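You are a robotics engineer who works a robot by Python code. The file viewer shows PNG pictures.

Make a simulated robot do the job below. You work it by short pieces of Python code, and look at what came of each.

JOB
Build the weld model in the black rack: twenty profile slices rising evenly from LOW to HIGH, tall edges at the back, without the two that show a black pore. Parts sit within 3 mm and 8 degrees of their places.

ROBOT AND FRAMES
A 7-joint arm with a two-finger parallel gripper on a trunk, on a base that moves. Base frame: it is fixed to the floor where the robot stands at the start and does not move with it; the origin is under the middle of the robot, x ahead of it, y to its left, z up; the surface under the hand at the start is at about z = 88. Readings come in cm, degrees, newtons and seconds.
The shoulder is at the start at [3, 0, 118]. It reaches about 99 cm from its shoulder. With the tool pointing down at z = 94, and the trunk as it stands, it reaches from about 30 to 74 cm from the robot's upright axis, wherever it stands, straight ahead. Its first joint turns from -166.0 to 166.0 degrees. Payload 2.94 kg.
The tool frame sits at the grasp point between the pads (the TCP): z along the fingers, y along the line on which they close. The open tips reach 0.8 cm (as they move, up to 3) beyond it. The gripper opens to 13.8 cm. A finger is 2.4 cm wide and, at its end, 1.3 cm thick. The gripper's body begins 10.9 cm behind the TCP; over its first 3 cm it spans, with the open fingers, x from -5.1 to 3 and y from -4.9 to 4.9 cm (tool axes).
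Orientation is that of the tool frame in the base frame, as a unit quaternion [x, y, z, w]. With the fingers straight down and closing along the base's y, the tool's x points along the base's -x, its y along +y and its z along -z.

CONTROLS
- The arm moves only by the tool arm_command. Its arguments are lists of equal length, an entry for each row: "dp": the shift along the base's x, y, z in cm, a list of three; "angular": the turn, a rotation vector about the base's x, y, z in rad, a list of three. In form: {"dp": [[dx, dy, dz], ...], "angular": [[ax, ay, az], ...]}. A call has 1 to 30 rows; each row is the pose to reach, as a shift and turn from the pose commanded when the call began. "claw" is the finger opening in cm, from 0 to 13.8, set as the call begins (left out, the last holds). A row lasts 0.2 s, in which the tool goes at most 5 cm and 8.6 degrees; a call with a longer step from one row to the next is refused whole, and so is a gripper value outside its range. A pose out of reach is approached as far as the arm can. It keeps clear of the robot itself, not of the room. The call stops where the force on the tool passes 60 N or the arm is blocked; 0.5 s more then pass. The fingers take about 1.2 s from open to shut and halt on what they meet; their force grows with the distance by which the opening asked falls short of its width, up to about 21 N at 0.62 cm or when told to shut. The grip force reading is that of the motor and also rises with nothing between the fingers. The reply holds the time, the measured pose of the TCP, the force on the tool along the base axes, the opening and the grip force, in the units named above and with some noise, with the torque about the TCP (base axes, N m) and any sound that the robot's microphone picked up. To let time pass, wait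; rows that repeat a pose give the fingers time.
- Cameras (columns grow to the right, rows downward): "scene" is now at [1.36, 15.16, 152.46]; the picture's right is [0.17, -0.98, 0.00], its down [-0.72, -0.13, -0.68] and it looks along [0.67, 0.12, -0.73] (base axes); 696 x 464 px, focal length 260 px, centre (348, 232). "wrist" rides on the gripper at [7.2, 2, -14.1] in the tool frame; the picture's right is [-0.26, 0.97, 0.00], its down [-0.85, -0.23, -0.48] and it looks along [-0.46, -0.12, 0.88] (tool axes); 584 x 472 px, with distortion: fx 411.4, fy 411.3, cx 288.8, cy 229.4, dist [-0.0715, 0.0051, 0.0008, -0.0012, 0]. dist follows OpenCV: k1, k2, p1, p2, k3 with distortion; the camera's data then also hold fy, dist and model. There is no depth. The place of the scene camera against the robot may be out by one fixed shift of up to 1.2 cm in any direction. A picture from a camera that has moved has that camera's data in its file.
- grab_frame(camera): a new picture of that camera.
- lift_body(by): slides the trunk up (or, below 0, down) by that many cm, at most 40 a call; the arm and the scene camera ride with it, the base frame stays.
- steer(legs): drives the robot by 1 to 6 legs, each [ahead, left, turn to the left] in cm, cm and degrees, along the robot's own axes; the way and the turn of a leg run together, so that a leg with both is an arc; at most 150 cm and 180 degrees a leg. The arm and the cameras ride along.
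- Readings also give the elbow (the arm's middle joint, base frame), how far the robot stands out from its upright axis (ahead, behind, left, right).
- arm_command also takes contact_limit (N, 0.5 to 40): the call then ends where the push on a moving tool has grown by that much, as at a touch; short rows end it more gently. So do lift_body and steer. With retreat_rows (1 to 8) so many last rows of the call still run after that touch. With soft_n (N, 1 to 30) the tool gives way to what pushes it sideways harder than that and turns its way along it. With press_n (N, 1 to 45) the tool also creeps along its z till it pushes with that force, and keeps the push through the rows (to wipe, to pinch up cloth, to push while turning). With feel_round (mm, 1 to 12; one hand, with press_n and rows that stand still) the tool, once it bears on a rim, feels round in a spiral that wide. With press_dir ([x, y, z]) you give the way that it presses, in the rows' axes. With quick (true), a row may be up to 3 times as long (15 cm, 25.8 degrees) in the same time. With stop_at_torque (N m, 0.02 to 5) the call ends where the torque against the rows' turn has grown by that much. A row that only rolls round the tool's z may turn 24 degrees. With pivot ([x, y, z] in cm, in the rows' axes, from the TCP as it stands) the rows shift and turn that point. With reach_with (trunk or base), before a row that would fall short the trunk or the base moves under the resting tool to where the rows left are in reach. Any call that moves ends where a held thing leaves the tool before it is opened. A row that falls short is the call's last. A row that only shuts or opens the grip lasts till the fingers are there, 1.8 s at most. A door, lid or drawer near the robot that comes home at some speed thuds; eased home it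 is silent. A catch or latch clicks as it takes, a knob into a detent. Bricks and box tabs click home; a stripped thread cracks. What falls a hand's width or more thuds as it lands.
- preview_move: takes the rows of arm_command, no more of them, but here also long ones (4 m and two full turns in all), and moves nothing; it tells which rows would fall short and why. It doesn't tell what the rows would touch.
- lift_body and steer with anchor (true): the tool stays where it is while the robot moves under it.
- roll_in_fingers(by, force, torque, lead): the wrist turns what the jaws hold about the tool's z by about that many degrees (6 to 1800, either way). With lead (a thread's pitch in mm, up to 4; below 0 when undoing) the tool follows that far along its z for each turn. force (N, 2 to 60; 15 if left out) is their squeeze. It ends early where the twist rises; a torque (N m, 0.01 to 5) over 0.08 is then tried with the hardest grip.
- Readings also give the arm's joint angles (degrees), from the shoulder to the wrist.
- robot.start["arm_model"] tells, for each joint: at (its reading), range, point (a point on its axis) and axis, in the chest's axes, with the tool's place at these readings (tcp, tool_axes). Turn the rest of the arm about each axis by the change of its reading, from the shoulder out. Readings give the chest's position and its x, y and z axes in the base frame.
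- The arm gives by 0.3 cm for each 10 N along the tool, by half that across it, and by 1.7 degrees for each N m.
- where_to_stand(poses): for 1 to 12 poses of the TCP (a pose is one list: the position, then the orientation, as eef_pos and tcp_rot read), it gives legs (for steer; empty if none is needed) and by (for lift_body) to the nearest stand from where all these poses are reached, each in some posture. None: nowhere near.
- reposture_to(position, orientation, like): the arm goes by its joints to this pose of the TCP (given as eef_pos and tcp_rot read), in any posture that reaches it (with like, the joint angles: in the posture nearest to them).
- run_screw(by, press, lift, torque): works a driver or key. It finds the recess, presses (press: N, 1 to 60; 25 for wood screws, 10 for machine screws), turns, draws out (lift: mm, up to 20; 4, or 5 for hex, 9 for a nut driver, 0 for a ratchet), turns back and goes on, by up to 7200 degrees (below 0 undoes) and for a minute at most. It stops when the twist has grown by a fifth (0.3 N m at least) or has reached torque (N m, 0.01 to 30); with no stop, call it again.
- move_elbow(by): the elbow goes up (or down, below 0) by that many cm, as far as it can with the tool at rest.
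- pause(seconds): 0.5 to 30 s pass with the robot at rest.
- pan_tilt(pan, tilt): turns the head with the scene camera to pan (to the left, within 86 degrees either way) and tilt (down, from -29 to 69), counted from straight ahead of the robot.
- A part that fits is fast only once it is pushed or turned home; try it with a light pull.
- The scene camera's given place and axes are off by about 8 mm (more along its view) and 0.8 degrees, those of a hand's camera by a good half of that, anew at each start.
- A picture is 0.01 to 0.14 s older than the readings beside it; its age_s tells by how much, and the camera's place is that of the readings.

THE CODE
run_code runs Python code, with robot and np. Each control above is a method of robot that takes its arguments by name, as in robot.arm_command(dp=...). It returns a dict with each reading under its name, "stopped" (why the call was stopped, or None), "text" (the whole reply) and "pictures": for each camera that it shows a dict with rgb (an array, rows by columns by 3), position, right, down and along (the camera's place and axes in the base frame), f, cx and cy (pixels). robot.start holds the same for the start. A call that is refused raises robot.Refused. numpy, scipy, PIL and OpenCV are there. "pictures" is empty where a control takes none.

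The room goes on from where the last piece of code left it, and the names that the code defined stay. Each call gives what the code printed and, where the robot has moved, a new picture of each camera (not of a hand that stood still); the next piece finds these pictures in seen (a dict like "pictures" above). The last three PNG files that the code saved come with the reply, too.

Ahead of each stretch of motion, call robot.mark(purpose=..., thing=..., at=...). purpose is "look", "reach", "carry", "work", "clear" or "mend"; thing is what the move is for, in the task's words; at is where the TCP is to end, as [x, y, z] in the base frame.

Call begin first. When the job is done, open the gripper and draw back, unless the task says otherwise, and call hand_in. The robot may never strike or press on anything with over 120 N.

Request:
begin()

```text
The code runs in /workdir/runs/start0.
clock: 0.0
eef_pos: [44.22, -6.32, 115.01]
tcp_rot: [-0.001, 1.0, 0.001, 0.0]
ft_force: [0.0, -0.7, -0.6]
torque: [-0.02, 0.01, 0.02]
gripper_width: 13.8
finger_force: 0.1
joint angles: [-11.4, 8.3, -22.1, 106.0, 3.4, 66.3, -11.9]
elbow: [11.53, 0.57, 153.06]
trunk travel left (down, up): [-40.0, 5.4]
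robot x, y, heading: [0.21, -0.19, -0.0]
stands out: [49.3, 28.3, 28.3, 28.3]
chest position: [-0.03, 0.11, 117.95]
chest axes: [[1.0, 0.0, 0.0], [0.0, 1.0, 0.0], [0.0, 0.0, 1.0]]
head pan, tilt: [10.0, 47.0]
at 0 s; pictures: scene, wrist
```

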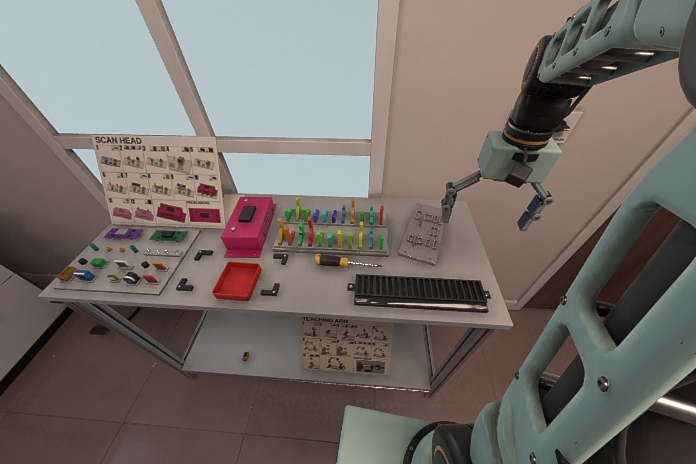

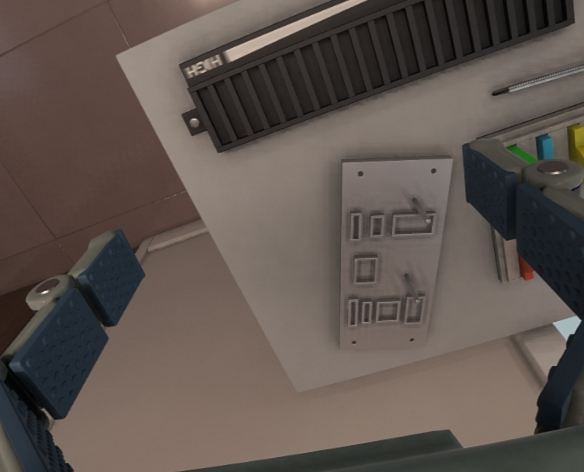

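```python
from PIL import Image
import cv2, pickle
print(robot.start.keys())
for k,v in robot.start.items():
    if k!='pictures': print(k, v)
for c,p in robot.start['pictures'].items():
    print(c,{k:v for k,v in p.items() if k!='rgb'})
def crop(p,x0,y0,x1,y1,s,name):
    im=Image.fromarray(p['rgb'] if isinstance(p,dict) else p).crop((x0,y0,x1,y1)).resize((int((x1-x0)*s),int((y1-y0)*s)),Image.LANCZOS); im.save(name)
P0=robot.start['pictures']
crop(P0['scene'],255,185,505,325,5,'a.png')
crop(P0['scene'],265,190,400,265,9,'b.png')
```

```text
dict_keys(['stopped', 'text', 'clock', 'eef_pos', 'tcp_rot', 'ft_force', 'torque', 'gripper_width', 'finger_force', 'joint angles', 'elbow', 'trunk travel left (down, up)', 'robot x, y, heading', 'stands out', 'chest position', 'chest axes', 'head pan, tilt', 'pictures', 'arm_model'])
stopped None
text clock: 0.0
eef_pos: [44.22, -6.32, 115.01]
tcp_rot: [-0.001, 1.0, 0.001, 0.0]
ft_force: [0.0, -0.7, -0.6]
torque: [-0.02, 0.01, 0.02]
gripper_width: 13.8
finger_force: 0.1
joint angles: [-11.4, 8.3, -22.1, 106.0, 3.4, 66.3, -11.9]
elbow: [11.53, 0.57, 153.06]
trunk travel left (down, up): [-40.0, 5.4]
robot x, y, heading: [0.21, -0.19, -0.0]
stands out: [49.3, 28.3, 28.3, 28.3]
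chest position: [-0.03, 0.11, 117.95]
chest axes: [[1.0, 0.0, 0.0], [0.0, 1.0, 0.0], [0.0, 0.0, 1.0]]
head pan, tilt: [10.0, 47.0]
clock 0.0
eef_pos [44.22, -6.32, 115.01]
tcp_rot [-0.001, 1.0, 0.001, 0.0]
ft_force [0.0, -0.7, -0.6]
torque [-0.02, 0.01, 0.02]
gripper_width 13.8
finger_force 0.1
joint angles [-11.4, 8.3, -22.1, 106.0, 3.4, 66.3, -11.9]
elbow [11.53, 0.57, 153.06]
trunk travel left (down, up) [-40.0, 5.4]
robot x, y, heading [0.21, -0.19, -0.0]
stands out [49.3, 28.3, 28.3, 28.3]
chest position [-0.03, 0.11, 117.95]
chest axes [[1.0, 0.0, 0.0], [0.0, 1.0, 0.0], [0.0, 0.0, 1.0]]
head pan, tilt [10.0, 47.0]
arm_model {'at': [-11.38, 8.35, -22.11, 106.04, 3.43, 66.25, -11.9], 'range': [[-164.0, 164.0], [-84.0, 118.0], [-147.0, 147.0], [2.0, 147.0], [-164.0, 164.0], [-115.0, 115.0], [-172.0, 172.0]], 'point': [[3.0, 0.0, -14.0], [3.0, 0.0, 0.0], [4.54, 0.31, 10.69], [11.45, 0.39, 35.16], [22.87, -1.81, 33.77], [44.19, -6.3, 24.19], [44.19, -6.3, 17.19]], 'axis': [[0.0, 0.0, -1.0], [-0.1973, 0.9803, 0.0], [0.1423, 0.0286, 0.9894], [0.1822, 0.9817, -0.0546], [0.8957, -0.1887, -0.4026], [0.2062, 0.9785, 0.0001], [0.0002, 0.0001, -1.0]], 'slides': [False, False, False, False, False, False, False], 'tcp': [44.19, -6.3, -3.01], 'tool_axes': [[-1.0, -0.0001, -0.0002], [-0.0001, 1.0, 0.0001], [0.0002, 0.0001, -1.0]]}
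scene {'position': array([  1.36,  15.16, 152.46]), 'right': array([ 0.1739, -0.9848,  0.    ]), 'down': array([-0.7199, -0.1271, -0.6824]), 'along': array([ 0.672 ,  0.1186, -0.731 ]), 'f': 259.7, 'cx': 348.0, 'cy': 232.0, 'age_s': 0.026}
wrist {'position': array([ 36.99,  -4.29, 129.08]), 'right': array([ 0.2609,  0.9654, -0.0015]), 'down': array([ 0.8495, -0.2289,  0.4753]), 'along': array([ 0.4585, -0.1253, -0.8798]), 'f': 411.4, 'cx': 288.8, 'cy': 229.4, 'fy': 411.3, 'dist': array([-0.0715,  0.0051,  0.0008, -0.0012,  0.    ]), 'model': 'radial', 'age_s': 0.023}
at 0 s; pictures: a.png, b.png
```

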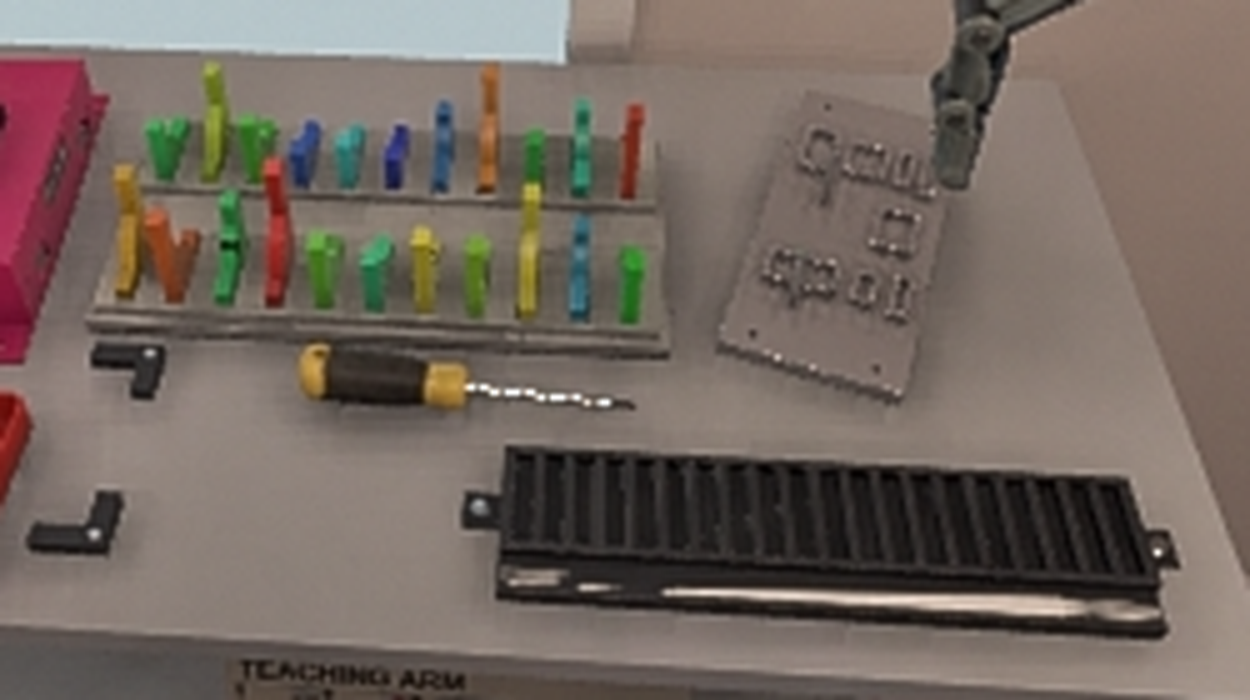

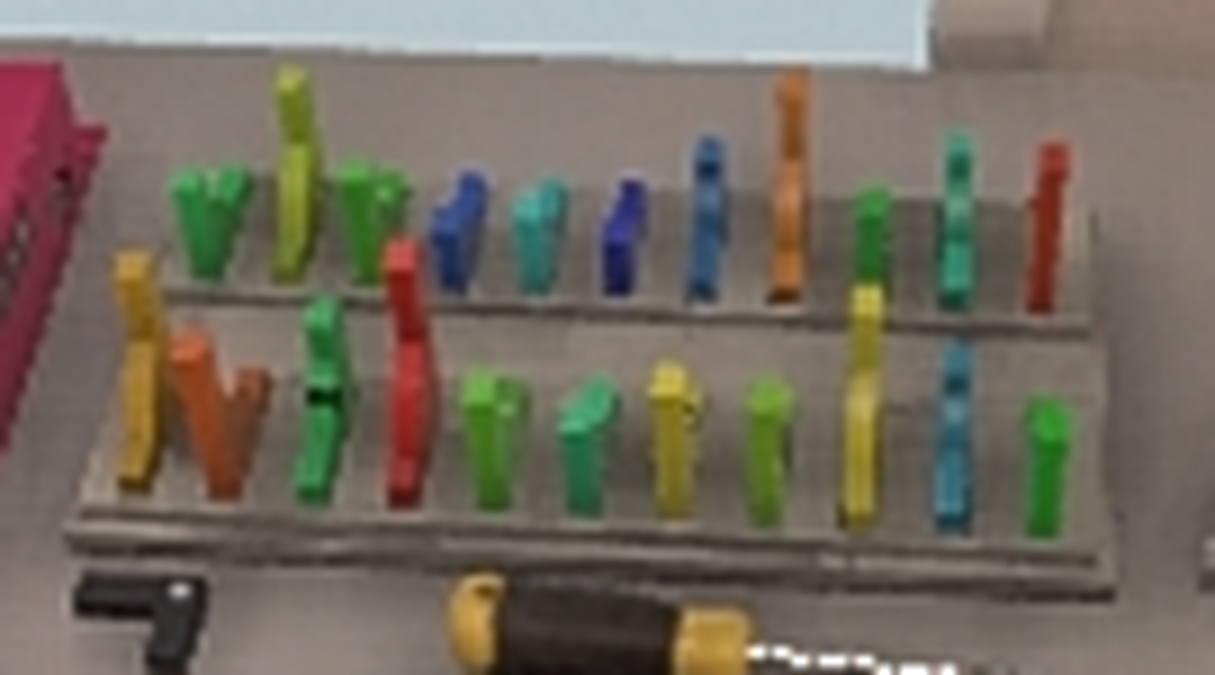

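```python
from scipy.spatial.transform import Rotation as Rot
def ray(p,u,v):
    if 'dist' in p:
        K=np.array([[p['f'],0,p['cx']],[0,p['fy'],p['cy']],[0,0,1]])
        xy=cv2.undistortPoints(np.array([[[u,v]]],float),K,np.array(p['dist'],float))[0,0]
    else: xy=((u-p['cx'])/p['f'],(v-p['cy'])/p['f'])
    d=xy[0]*np.array(p['right'])+xy[1]*np.array(p['down'])+np.array(p['along'])
    return d/np.linalg.norm(d)
def hit(p,u,v,z):
    d=ray(p,u,v); o=np.array(p['position']); return o+d*(z-o[2])/d[2]
def proj(p,X):
    X=np.atleast_2d(np.array(X,float))-np.array(p['position'])
    x=X@np.array(p['right']); y=X@np.array(p['down']); z=X@np.array(p['along'])
    x=x/z;y=y/z
    if 'dist' in p:
        k1,k2,p1,p2,k3=p['dist']; r2=x*x+y*y; g=1+k1*r2+k2*r2*r2+k3*r2**3
        x,y=x*g+2*p1*x*y+p2*(r2+2*x*x), y*g+p1*(r2+2*y*y)+2*p2*x*y
    return np.stack([p['f']*x+p['cx'],p.get('fy',p['f'])*y+p['cy']],-1)
def avg(cam,n=8):
    ps=[robot.grab_frame(camera=cam)['pictures'][cam] for i in range(n)]
    p=dict(ps[-1]); p['rgb']=np.clip(np.mean([q['rgb'].astype(float) for q in ps],0)+.5,0,255).astype(np.uint8)
    for k in ['position','right','down','along']: p[k]=np.mean([q[k] for q in ps],0)
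    return p
S0=avg('scene',10); W0=avg('wrist',10)
crop(S0,265,190,400,265,10,'a.png')
crop(W0,150,0,584,200,3,'b.png')
np.set_printoptions(precision=2,suppress=True,linewidth=160)
for n,(u,v,z) in dict(rackBL=(356.5,274.5,90),rackBR=(481,281,90),rackFR=(486.5,301.5,90),rackFL=(355,295,90),hFL=(272.5,250,88),hFR=(388.5,256,88),s1=(280,244,89.5),s11=(381,249.5,89.5),b1=(288,221,89.5),b11=(381,224.5,89.5),tabFR=(513,326,88),tabFL=(38,295,88),tabBR=(466,202,88)).items():
    print(n,hit(S0,u,v,z))
for n,(u,v,z) in dict(rackBR=(219,152,90),rackFR=(188,88,90),rackBL=(574,22,90),screw=(194,122,88.5),tabFR=(117,55,88),tabBR=(297,391,88)).items():
    print(n,hit(W0,u,v,z))
```

```text
rackBL [42.86 20.02 90.  ]
rackBR [ 46.78 -14.61  90.  ]
rackFR [ 40.47 -14.96  90.  ]
rackFL [36.34 19.43 90.  ]
hFL [48.7  47.97 88.  ]
hFR [52.71 11.37 88.  ]
s1 [50.34 45.76 89.5 ]
s11 [53.67 13.94 89.5 ]
b1 [60.75 46.68 89.5 ]
b11 [64.64 14.91 89.5 ]
tabFR [ 35.76 -21.29  88.  ]
tabFL [ 22.19 105.99  88.  ]
tabBR [ 83.81 -15.89  88.  ]
rackBR [ 47.21 -14.23  90.  ]
rackFR [ 40.65 -14.95  90.  ]
rackBL [43.71 20.12 90.  ]
screw [ 44.02 -15.97  88.5 ]
tabFR [ 36.11 -20.89  88.  ]
tabBR [ 84.6  -15.97  88.  ]
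at 0 s; pictures: a.png, b.png
```

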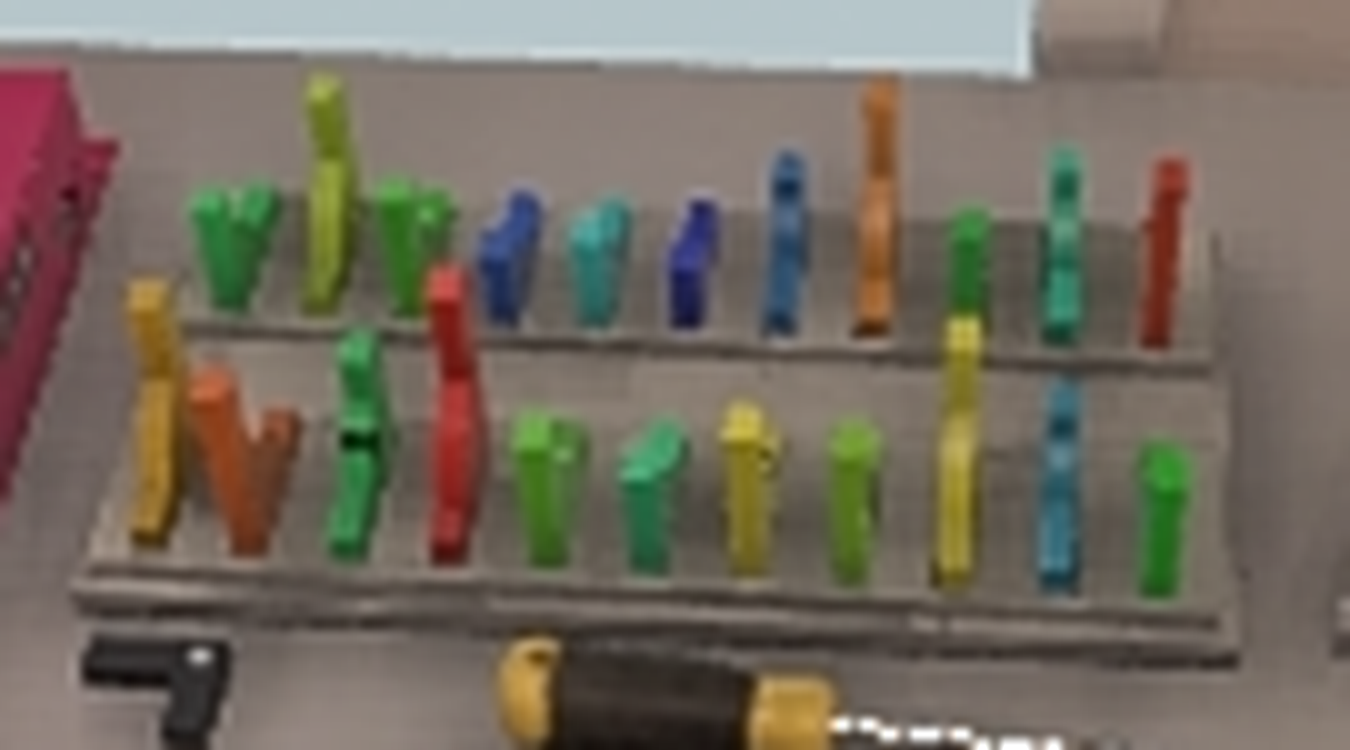

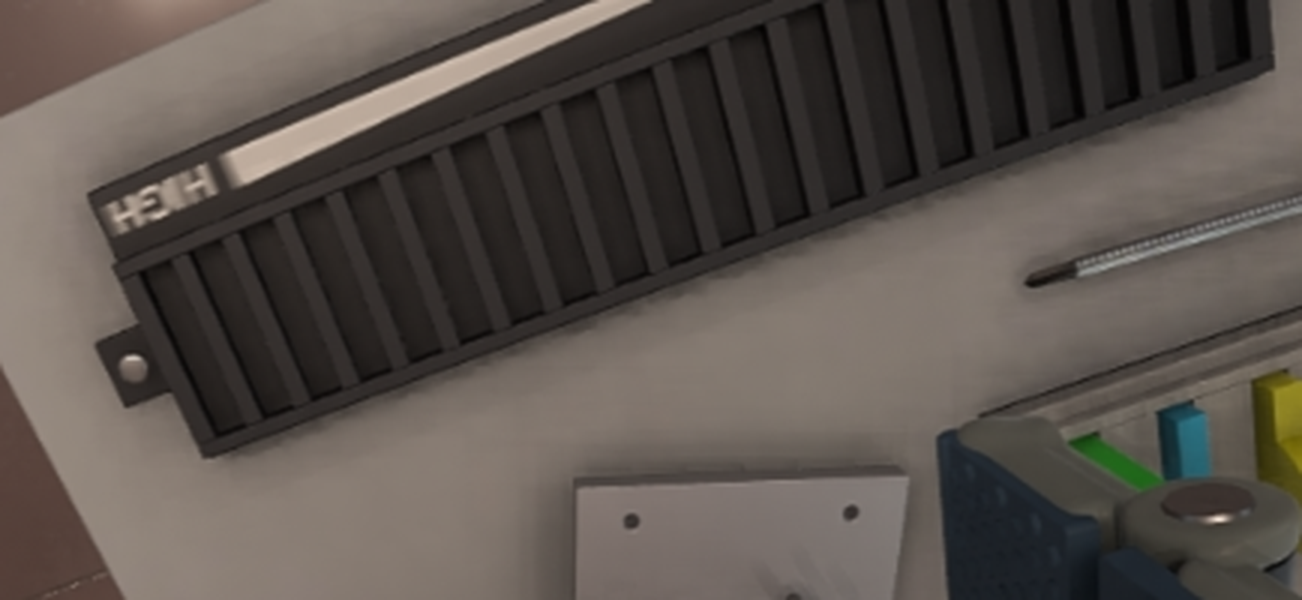

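```python
crop(S0,160,290,530,464,3.5,'a.png')
for n,(u,v,z) in dict(footL=(190,377,0),footR=(428,395,0),shL=(183,371,15),shR=(430,391,15),shL2=(183,371,25),shR2=(430,391,25),base=(346,405,30),base2=(346,405,40)).items():
    print(n,hit(S0,u,v,z))
def Rz(a): return Rot.from_euler('z',a,degrees=True)
Rd=Rot.from_quat([0,1,0,0])
def quat(yaw): return list((Rz(yaw)*Rd).as_quat())
poses=[[63.5,47,94]+quat(96),[63.5,47,104]+quat(-84),[43.5,-14,94]+quat(96),[43.5,-14,94]+quat(-84),[39.6,19,94]+quat(96),[39.6,19,94]+quat(-84)]
r=robot.where_to_stand(poses=poses); print(r['text'])
```

```text
footL [ 23.88 103.84   0.  ]
footR [ 37.36 -19.63   0.  ]
shL [23.45 99.96 15.  ]
shR [ 35.6  -17.17  15.  ]
shL2 [21.85 93.79 25.  ]
shR2 [ 33.11 -14.82  25.  ]
base [21.1  19.45 30.  ]
base2 [19.49 19.1  40.  ]
legs: [[0.0, 22.5, 0.0]]
by: 0.0
at 0 s; pictures: scene, wrist, a.png
```

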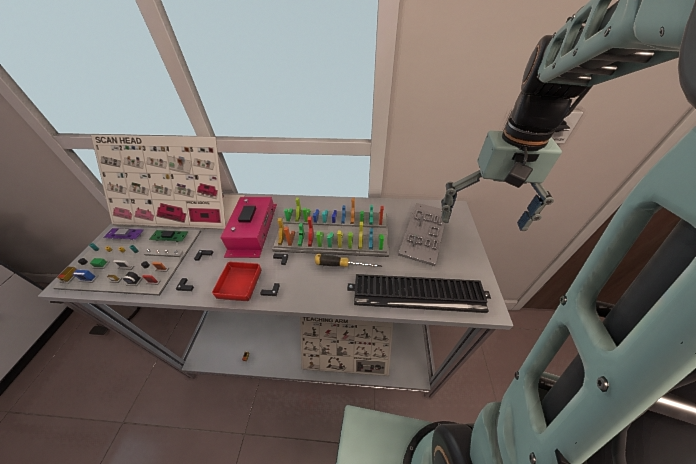

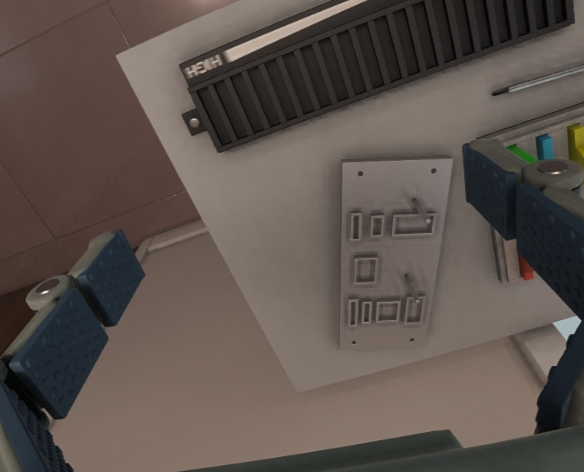

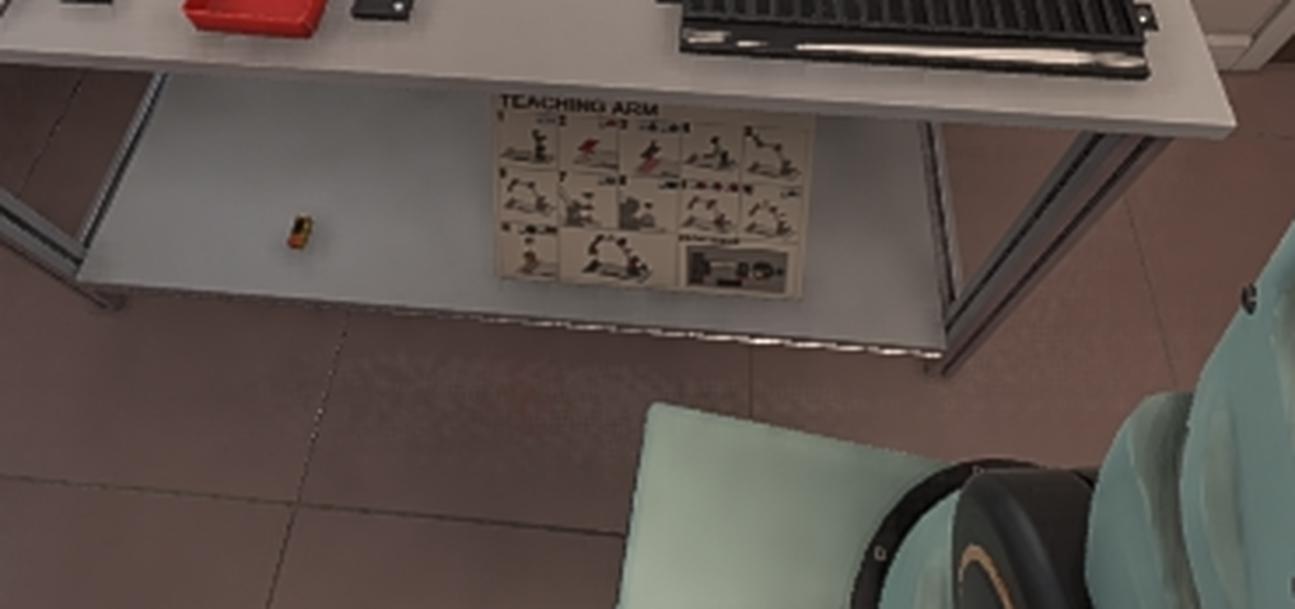

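```python
robot.mark(purpose="reach",thing="profile slices (stand that reaches holder and rack)",at=[45.2,15.7,115])
r=robot.steer(legs=[[1.0,22.0,0]]); print(r['text'])
r=robot.pan_tilt(pan=-15,tilt=50); print(r['text'])
S1=avg('scene',8); W1=avg('wrist',8)
crop(W1,0,0,584,472,2.4,'a.png')
```

```text
clock: 2.7
eef_pos: [45.09, 15.5, 115.09]
tcp_rot: [-0.002, 1.0, 0.001, 0.0]
ft_force: [0.3, -0.8, -0.5]
torque: [0.0, 0.03, 0.01]
gripper_width: 13.8
finger_force: 0.1
joint angles: [-11.4, 8.3, -22.1, 106.0, 3.4, 66.2, -11.9]
elbow: [12.69, 22.34, 153.35]
trunk travel left (down, up): [-40.0, 5.4]
robot x, y, heading: [0.85, 22.12, 0.0]
stands out: [49.3, 28.3, 28.3, 28.3]
chest position: [1.04, 21.69, 117.99]
chest axes: [[1.0, 0.0016, -0.0001], [-0.0016, 1.0, -0.0002], [0.0001, 0.0002, 1.0]]
head pan, tilt: [10.0, 47.0]
clock: 4.0
eef_pos: [45.08, 15.52, 115.09]
tcp_rot: [-0.002, 1.0, 0.001, 0.0]
ft_force: [0.4, 0.4, 0.0]
torque: [0.01, 0.03, 0.0]
gripper_width: 13.8
finger_force: 0.1
joint angles: [-11.4, 8.3, -22.1, 106.0, 3.4, 66.2, -11.9]
elbow: [12.69, 22.34, 153.35]
trunk travel left (down, up): [-40.0, 5.4]
robot x, y, heading: [0.85, 22.15, 0.0]
stands out: [49.3, 28.3, 28.3, 28.3]
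chest position: [1.03, 21.71, 117.99]
chest axes: [[1.0, 0.0016, 0.0], [-0.0016, 1.0, 0.0], [0.0, 0.0, 1.0]]
head pan, tilt: [-15.0, 50.0]
at 4 s; pictures: scene, wrist, a.png
```

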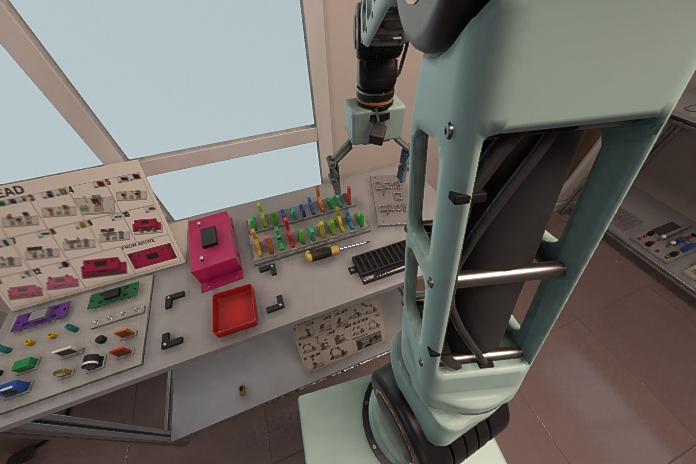

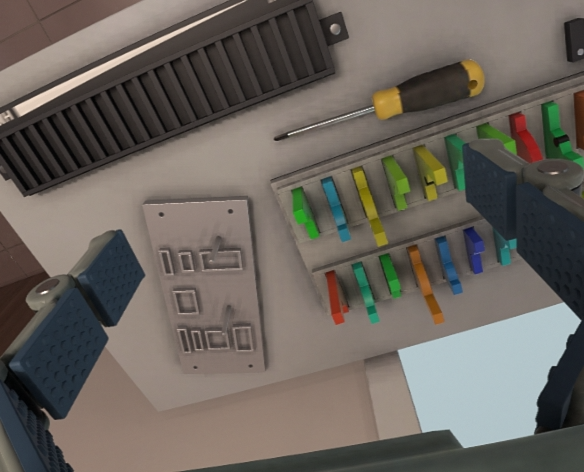

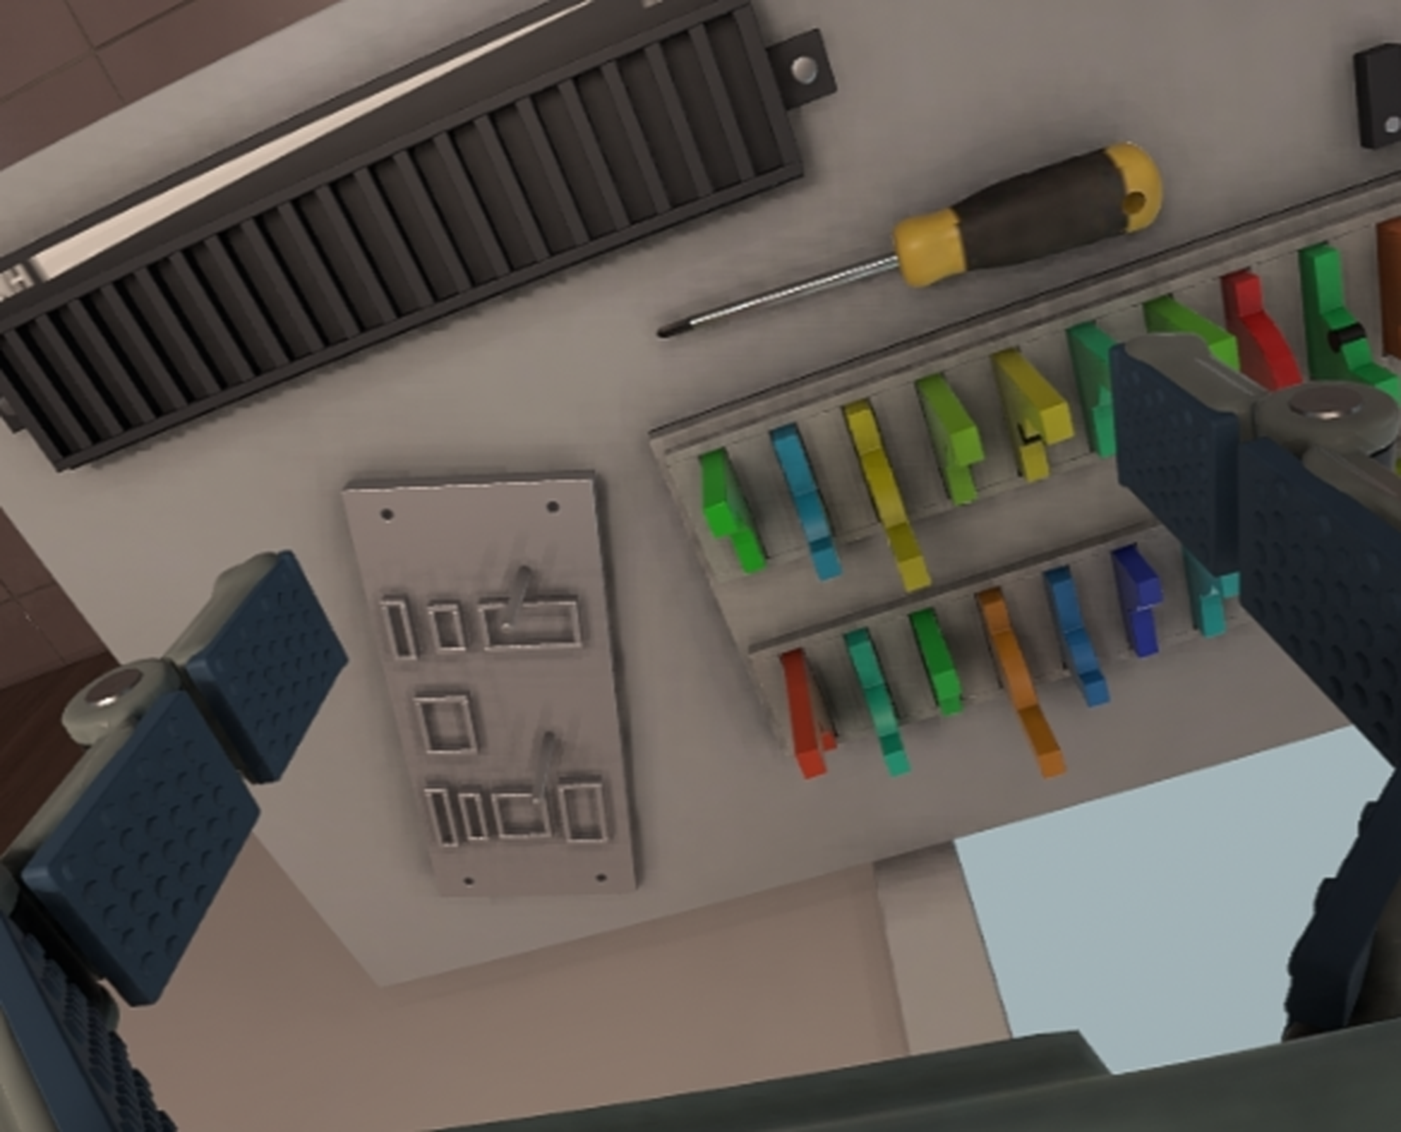

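```python
crop(W1,270,130,470,330,6.5,'a.png')
crop(W1,430,70,584,270,6.5,'b.png')
crop(S1,240,175,380,275,9,'c.png')
pickle.dump(dict(S0=S0,W0=W0,S1=S1,W1=W1),open('pics0.pkl','wb'))
```

```text
at 4 s; pictures: a.png, b.png, c.png
```

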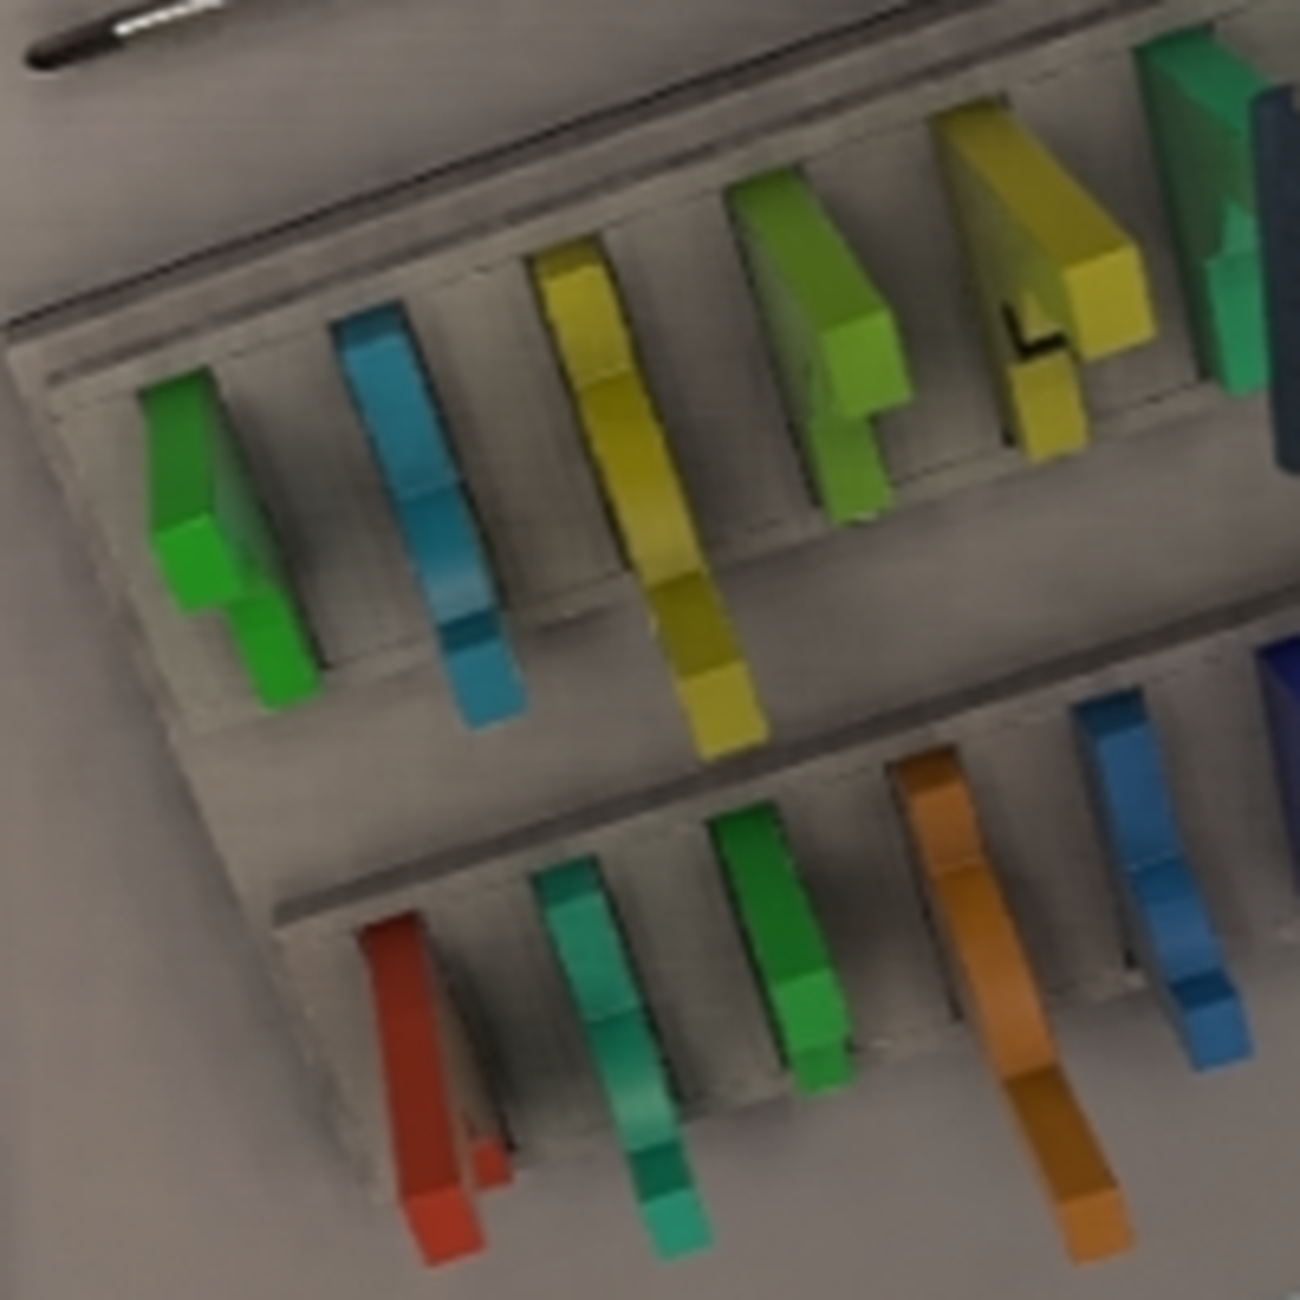

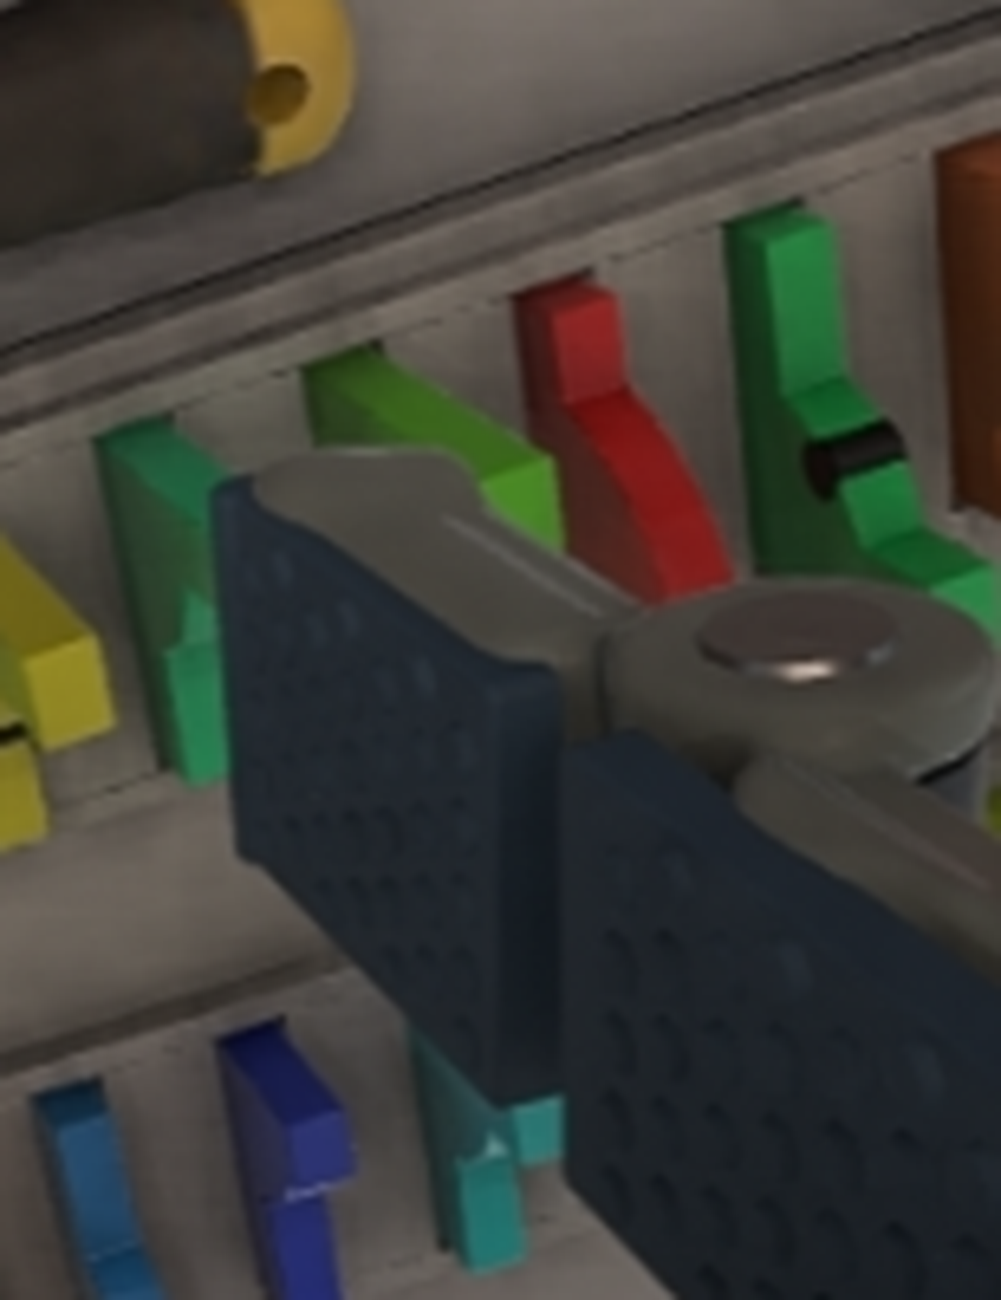

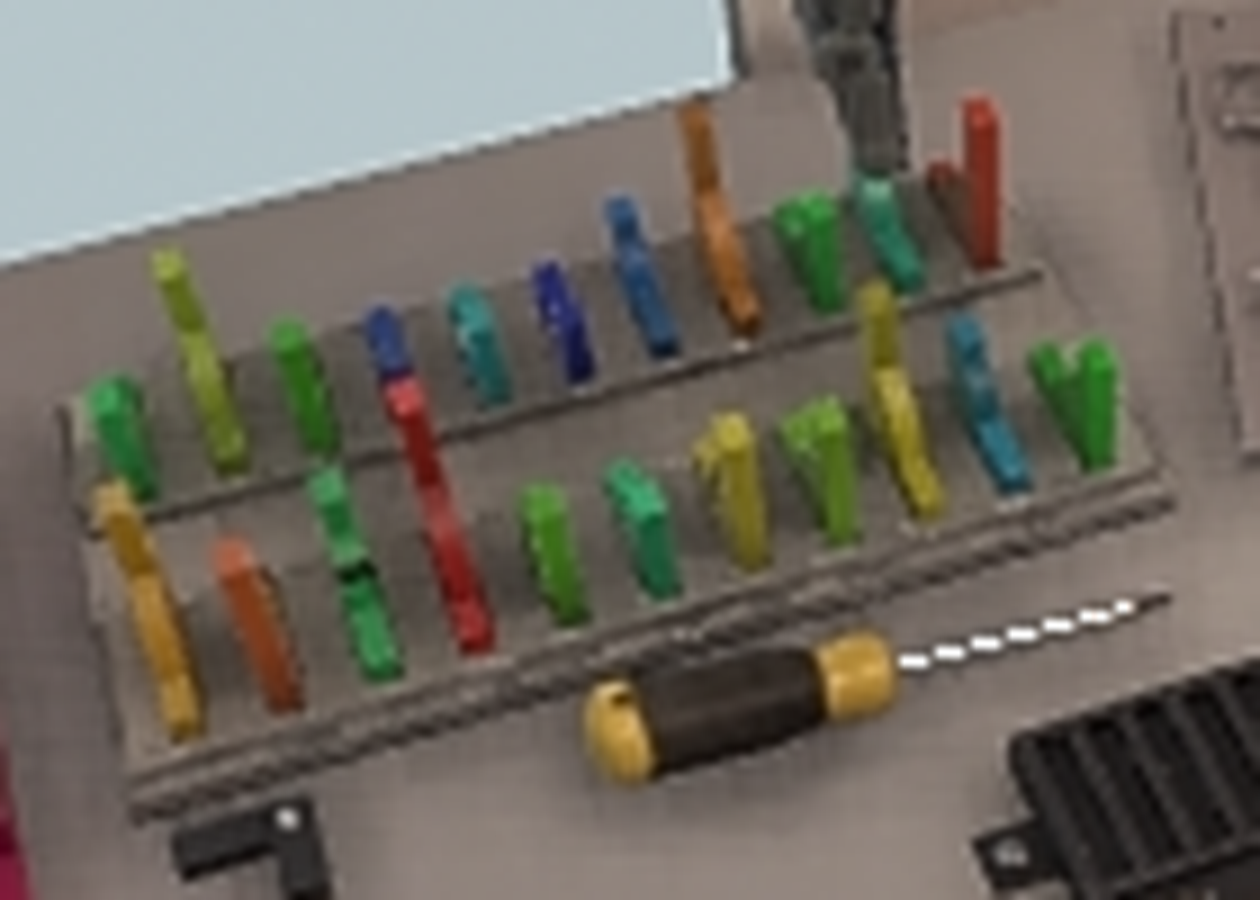

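```python
crop(W1,0,210,170,472,5,'a.png')
crop(W1,440,120,584,472,4,'b.png')
rd=robot.grab_frame(camera='wrist')
Rt=Rot.from_quat(rd['tcp_rot']) if 'tcp_rot' in rd else None
print(rd.keys())
p=rd['pictures']['wrist']; print({k:v for k,v in p.items() if k!='rgb'})
print(repr(rd.get('eef_pos')),repr(rd.get('tcp_rot')))
```

```text
dict_keys(['stopped', 'text', 'taken', 'pictures'])
{'position': array([ 38.12,  17.47, 129.  ]), 'right': array([ 0.26,  0.97, -0.  ]), 'down': array([ 0.85, -0.23,  0.48]), 'along': array([ 0.46, -0.12, -0.88]), 'f': 411.4, 'cx': 288.8, 'cy': 229.4, 'fy': 411.3, 'dist': array([-0.07,  0.01,  0.  , -0.  ,  0.  ]), 'model': 'radial', 'age_s': 0.032}
None None
at 4 s; pictures: a.png, b.png
```

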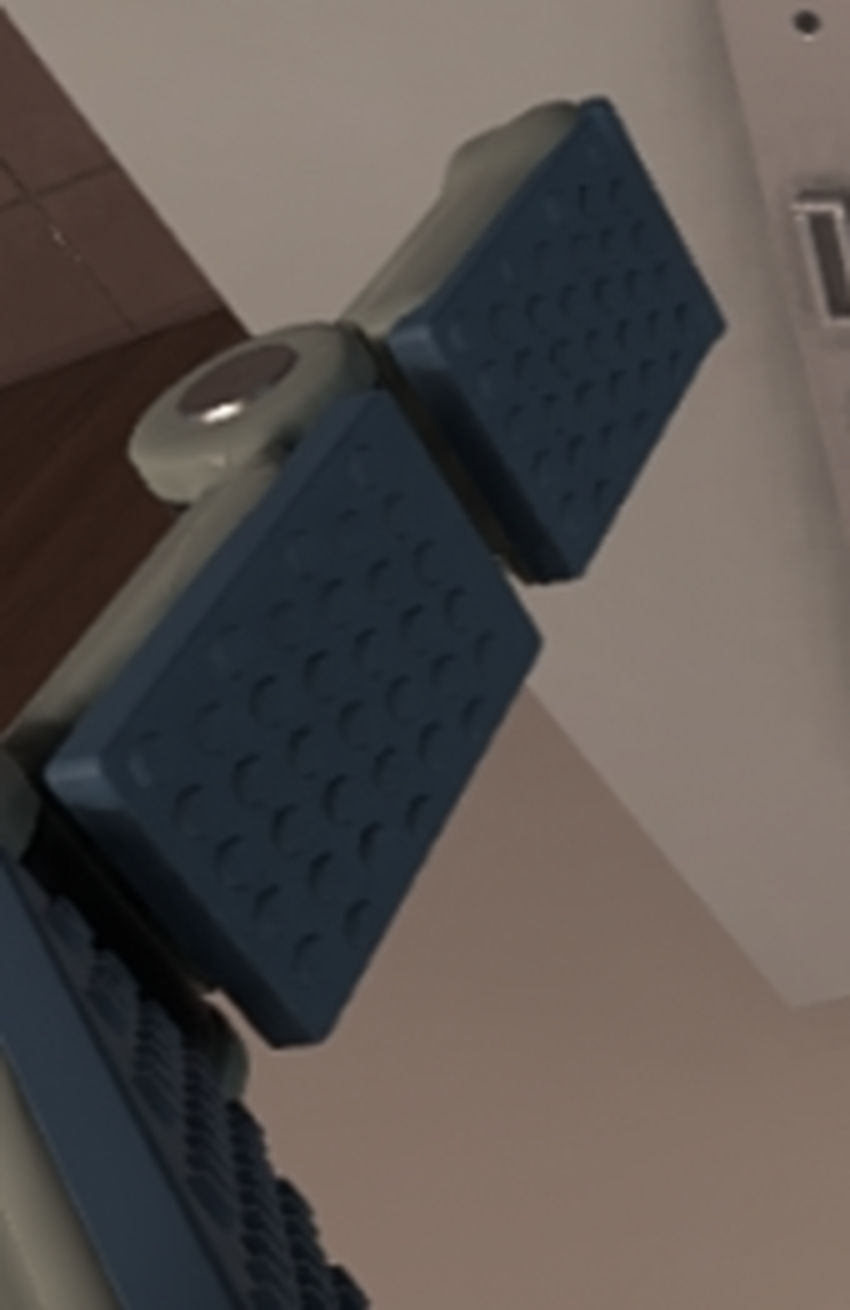

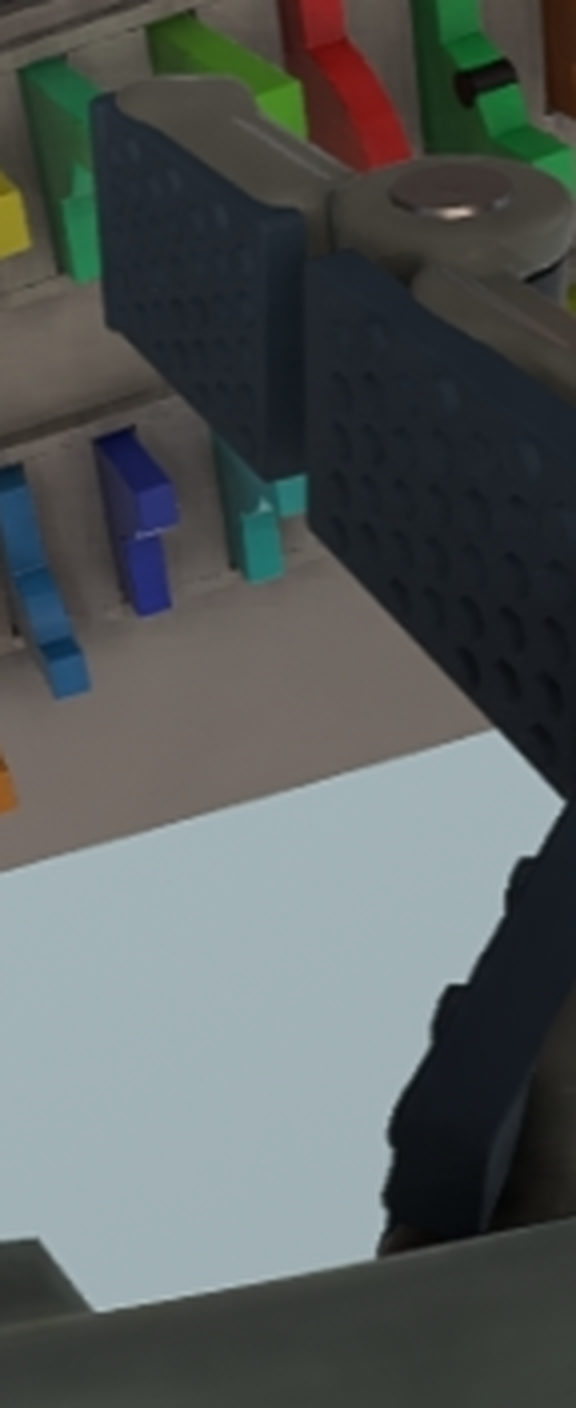

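```python
np.set_printoptions(precision=3,suppress=True,linewidth=160)
Rt=Rot.from_quat(r['tcp_rot']).as_matrix(); t=np.array(r['eef_pos'])
def intool(p,Rt,t):
    q=dict(p); q['position']=Rt.T@(np.array(p['position'])-t)
    for k in ['right','down','along']: q[k]=Rt.T@np.array(p[k])
    return q
T1=intool(W1,Rt,t); print({k:T1[k] for k in ['position','right','down','along']})
def hitax(p,u,v,ax,val):
    d=ray(p,u,v); o=np.array(p['position']); return o+d*(val-o[ax])/d[ax]
L=dict(tipN=(608,100),tipF=(726,325),d_baseN=(432,325),d_baseF=(582,575),m_tipN=(385,392),m_tipF=(543,642),m_baseN=(100,770),m_baseF=(325,1040))
for n,(u,v) in L.items():
    u=u/5;v=v/5+210
    print('L',n,hitax(T1,u,v,1,-6.9),hitax(T1,u,v,0,1.1 if n[-1]=='N' else -1.1))
Rr=dict(tipN=(93,103),tipF=(105,325),d_baseN=(262,222),d_baseF=(262,476),m_tipN=(308,270),m_tipF=(308,528),m_baseF=(566,800),p_baseF=(382,1225))
for n,(u,v) in Rr.items():
    u=u/4+440;v=v/4+120
    print('R',n,hitax(T1,u,v,1,6.9),hitax(T1,u,v,0,1.1 if n[-1]=='N' else -1.1))
```

```text
{'position': array([  6.952,   2.006, -13.906]), 'right': array([-0.265,  0.964,  0.002]), 'down': array([-0.848, -0.232, -0.476]), 'along': array([-0.458, -0.128,  0.879])}
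L tipN [ 0.997 -6.9    1.008] [ 1.1   -6.746  0.749]
L tipF [-1.35 -6.9   1.  ] [-1.1   -6.632  0.551]
L d_baseN [ 1.058 -6.9   -2.363] [ 1.1   -6.836 -2.446]
L d_baseF [-1.246 -6.9   -2.392] [-1.1   -6.742 -2.597]
L m_tipN [ 1.042 -6.9   -3.117] [ 1.1   -6.812 -3.223]
L m_tipF [-1.217 -6.9   -3.131] [-1.1   -6.772 -3.286]
L m_baseN [ 1.089 -6.9   -6.49 ] [ 1.1   -6.883 -6.504]
L m_baseF [-1.162 -6.9   -6.47 ] [-1.1   -6.832 -6.526]
R tipN [1.175 6.9   0.332] [1.1   6.964 0.517]
R tipF [-1.171  6.9    0.487] [-1.1    6.857  0.361]
R d_baseN [ 1.317  6.9   -2.99 ] [ 1.1    7.089 -2.568]
R d_baseF [-0.928  6.9   -2.882] [-1.1    7.007 -2.64 ]
R m_tipN [ 1.229  6.9   -3.677] [ 1.1    7.011 -3.446]
R m_tipF [-0.939  6.9   -3.647] [-1.1    7.    -3.437]
R m_baseF [-0.813  6.9   -6.861] [-1.1    7.081 -6.601]
R p_baseF [-7.248  6.9   -5.213] [-1.1    4.781 -8.977]
at 4 s; pictures: none, as the robot has not moved
```

```python
for i in range(5):
    rd=robot.grab_frame(camera='wrist'); p=rd['pictures']['wrist']; print(p['position'],p['along'],p['right'],p['age_s'])
print(rd['text'], rd['taken'])
print(W1['position'], W0['position'], P0['wrist']['position'])
def Rtool(yaw): return Rz(yaw)*Rd
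CMD=dict(p=np.array([45.15,15.5,115.03]),R=Rtool(0.0))
def rows_to(wps,vmax=4.0,wmax=8.0):
    # wps: list of (pos,yaw) absolute; straight pieces
    P=[];Y=[];p0=CMD['p'];y0=CMD.get('yaw',0.0)
    for p1,y1 in wps:
        p1=np.array(p1,float); n=int(np.ceil(max(np.linalg.norm(p1-p0)/vmax,abs(y1-y0)/wmax,1)))
        for i in range(1,n+1): P.append(p0+(p1-p0)*i/n); Y.append(y0+(y1-y0)*i/n)
        p0,y0=p1,y1
    return P,Y
CMD['yaw']=0.0
P,Y=rows_to([((53,35,110),-30),((59,42,107),-84),((65.5,31,95),-84)])
pv=robot.preview_move(dp=[list(p-CMD['p']) for p in P],angular=[[0,0,np.radians(y)] for y in Y]); print(pv['text'])
```

```text
[ 38.12  17.47 129.  ] [ 0.459 -0.124 -0.88 ] [ 0.261  0.965 -0.   ] 0.032
[ 38.12  17.47 129.  ] [ 0.459 -0.124 -0.88 ] [ 0.261  0.965 -0.   ] 0.032
[ 38.12  17.47 129.  ] [ 0.459 -0.124 -0.88 ] [ 0.261  0.965 -0.   ] 0.032
[ 38.12  17.47 129.  ] [ 0.459 -0.124 -0.88 ] [ 0.261  0.965 -0.   ] 0.032
[ 38.12  17.47 129.  ] [ 0.459 -0.124 -0.88 ] [ 0.261  0.965 -0.   ] 0.032
taken 
[ 38.12  17.47 129.  ] [ 36.99  -4.29 129.08] [ 36.99  -4.29 129.08]
every row is in reach
at 4 s; pictures: scene, wrist
```

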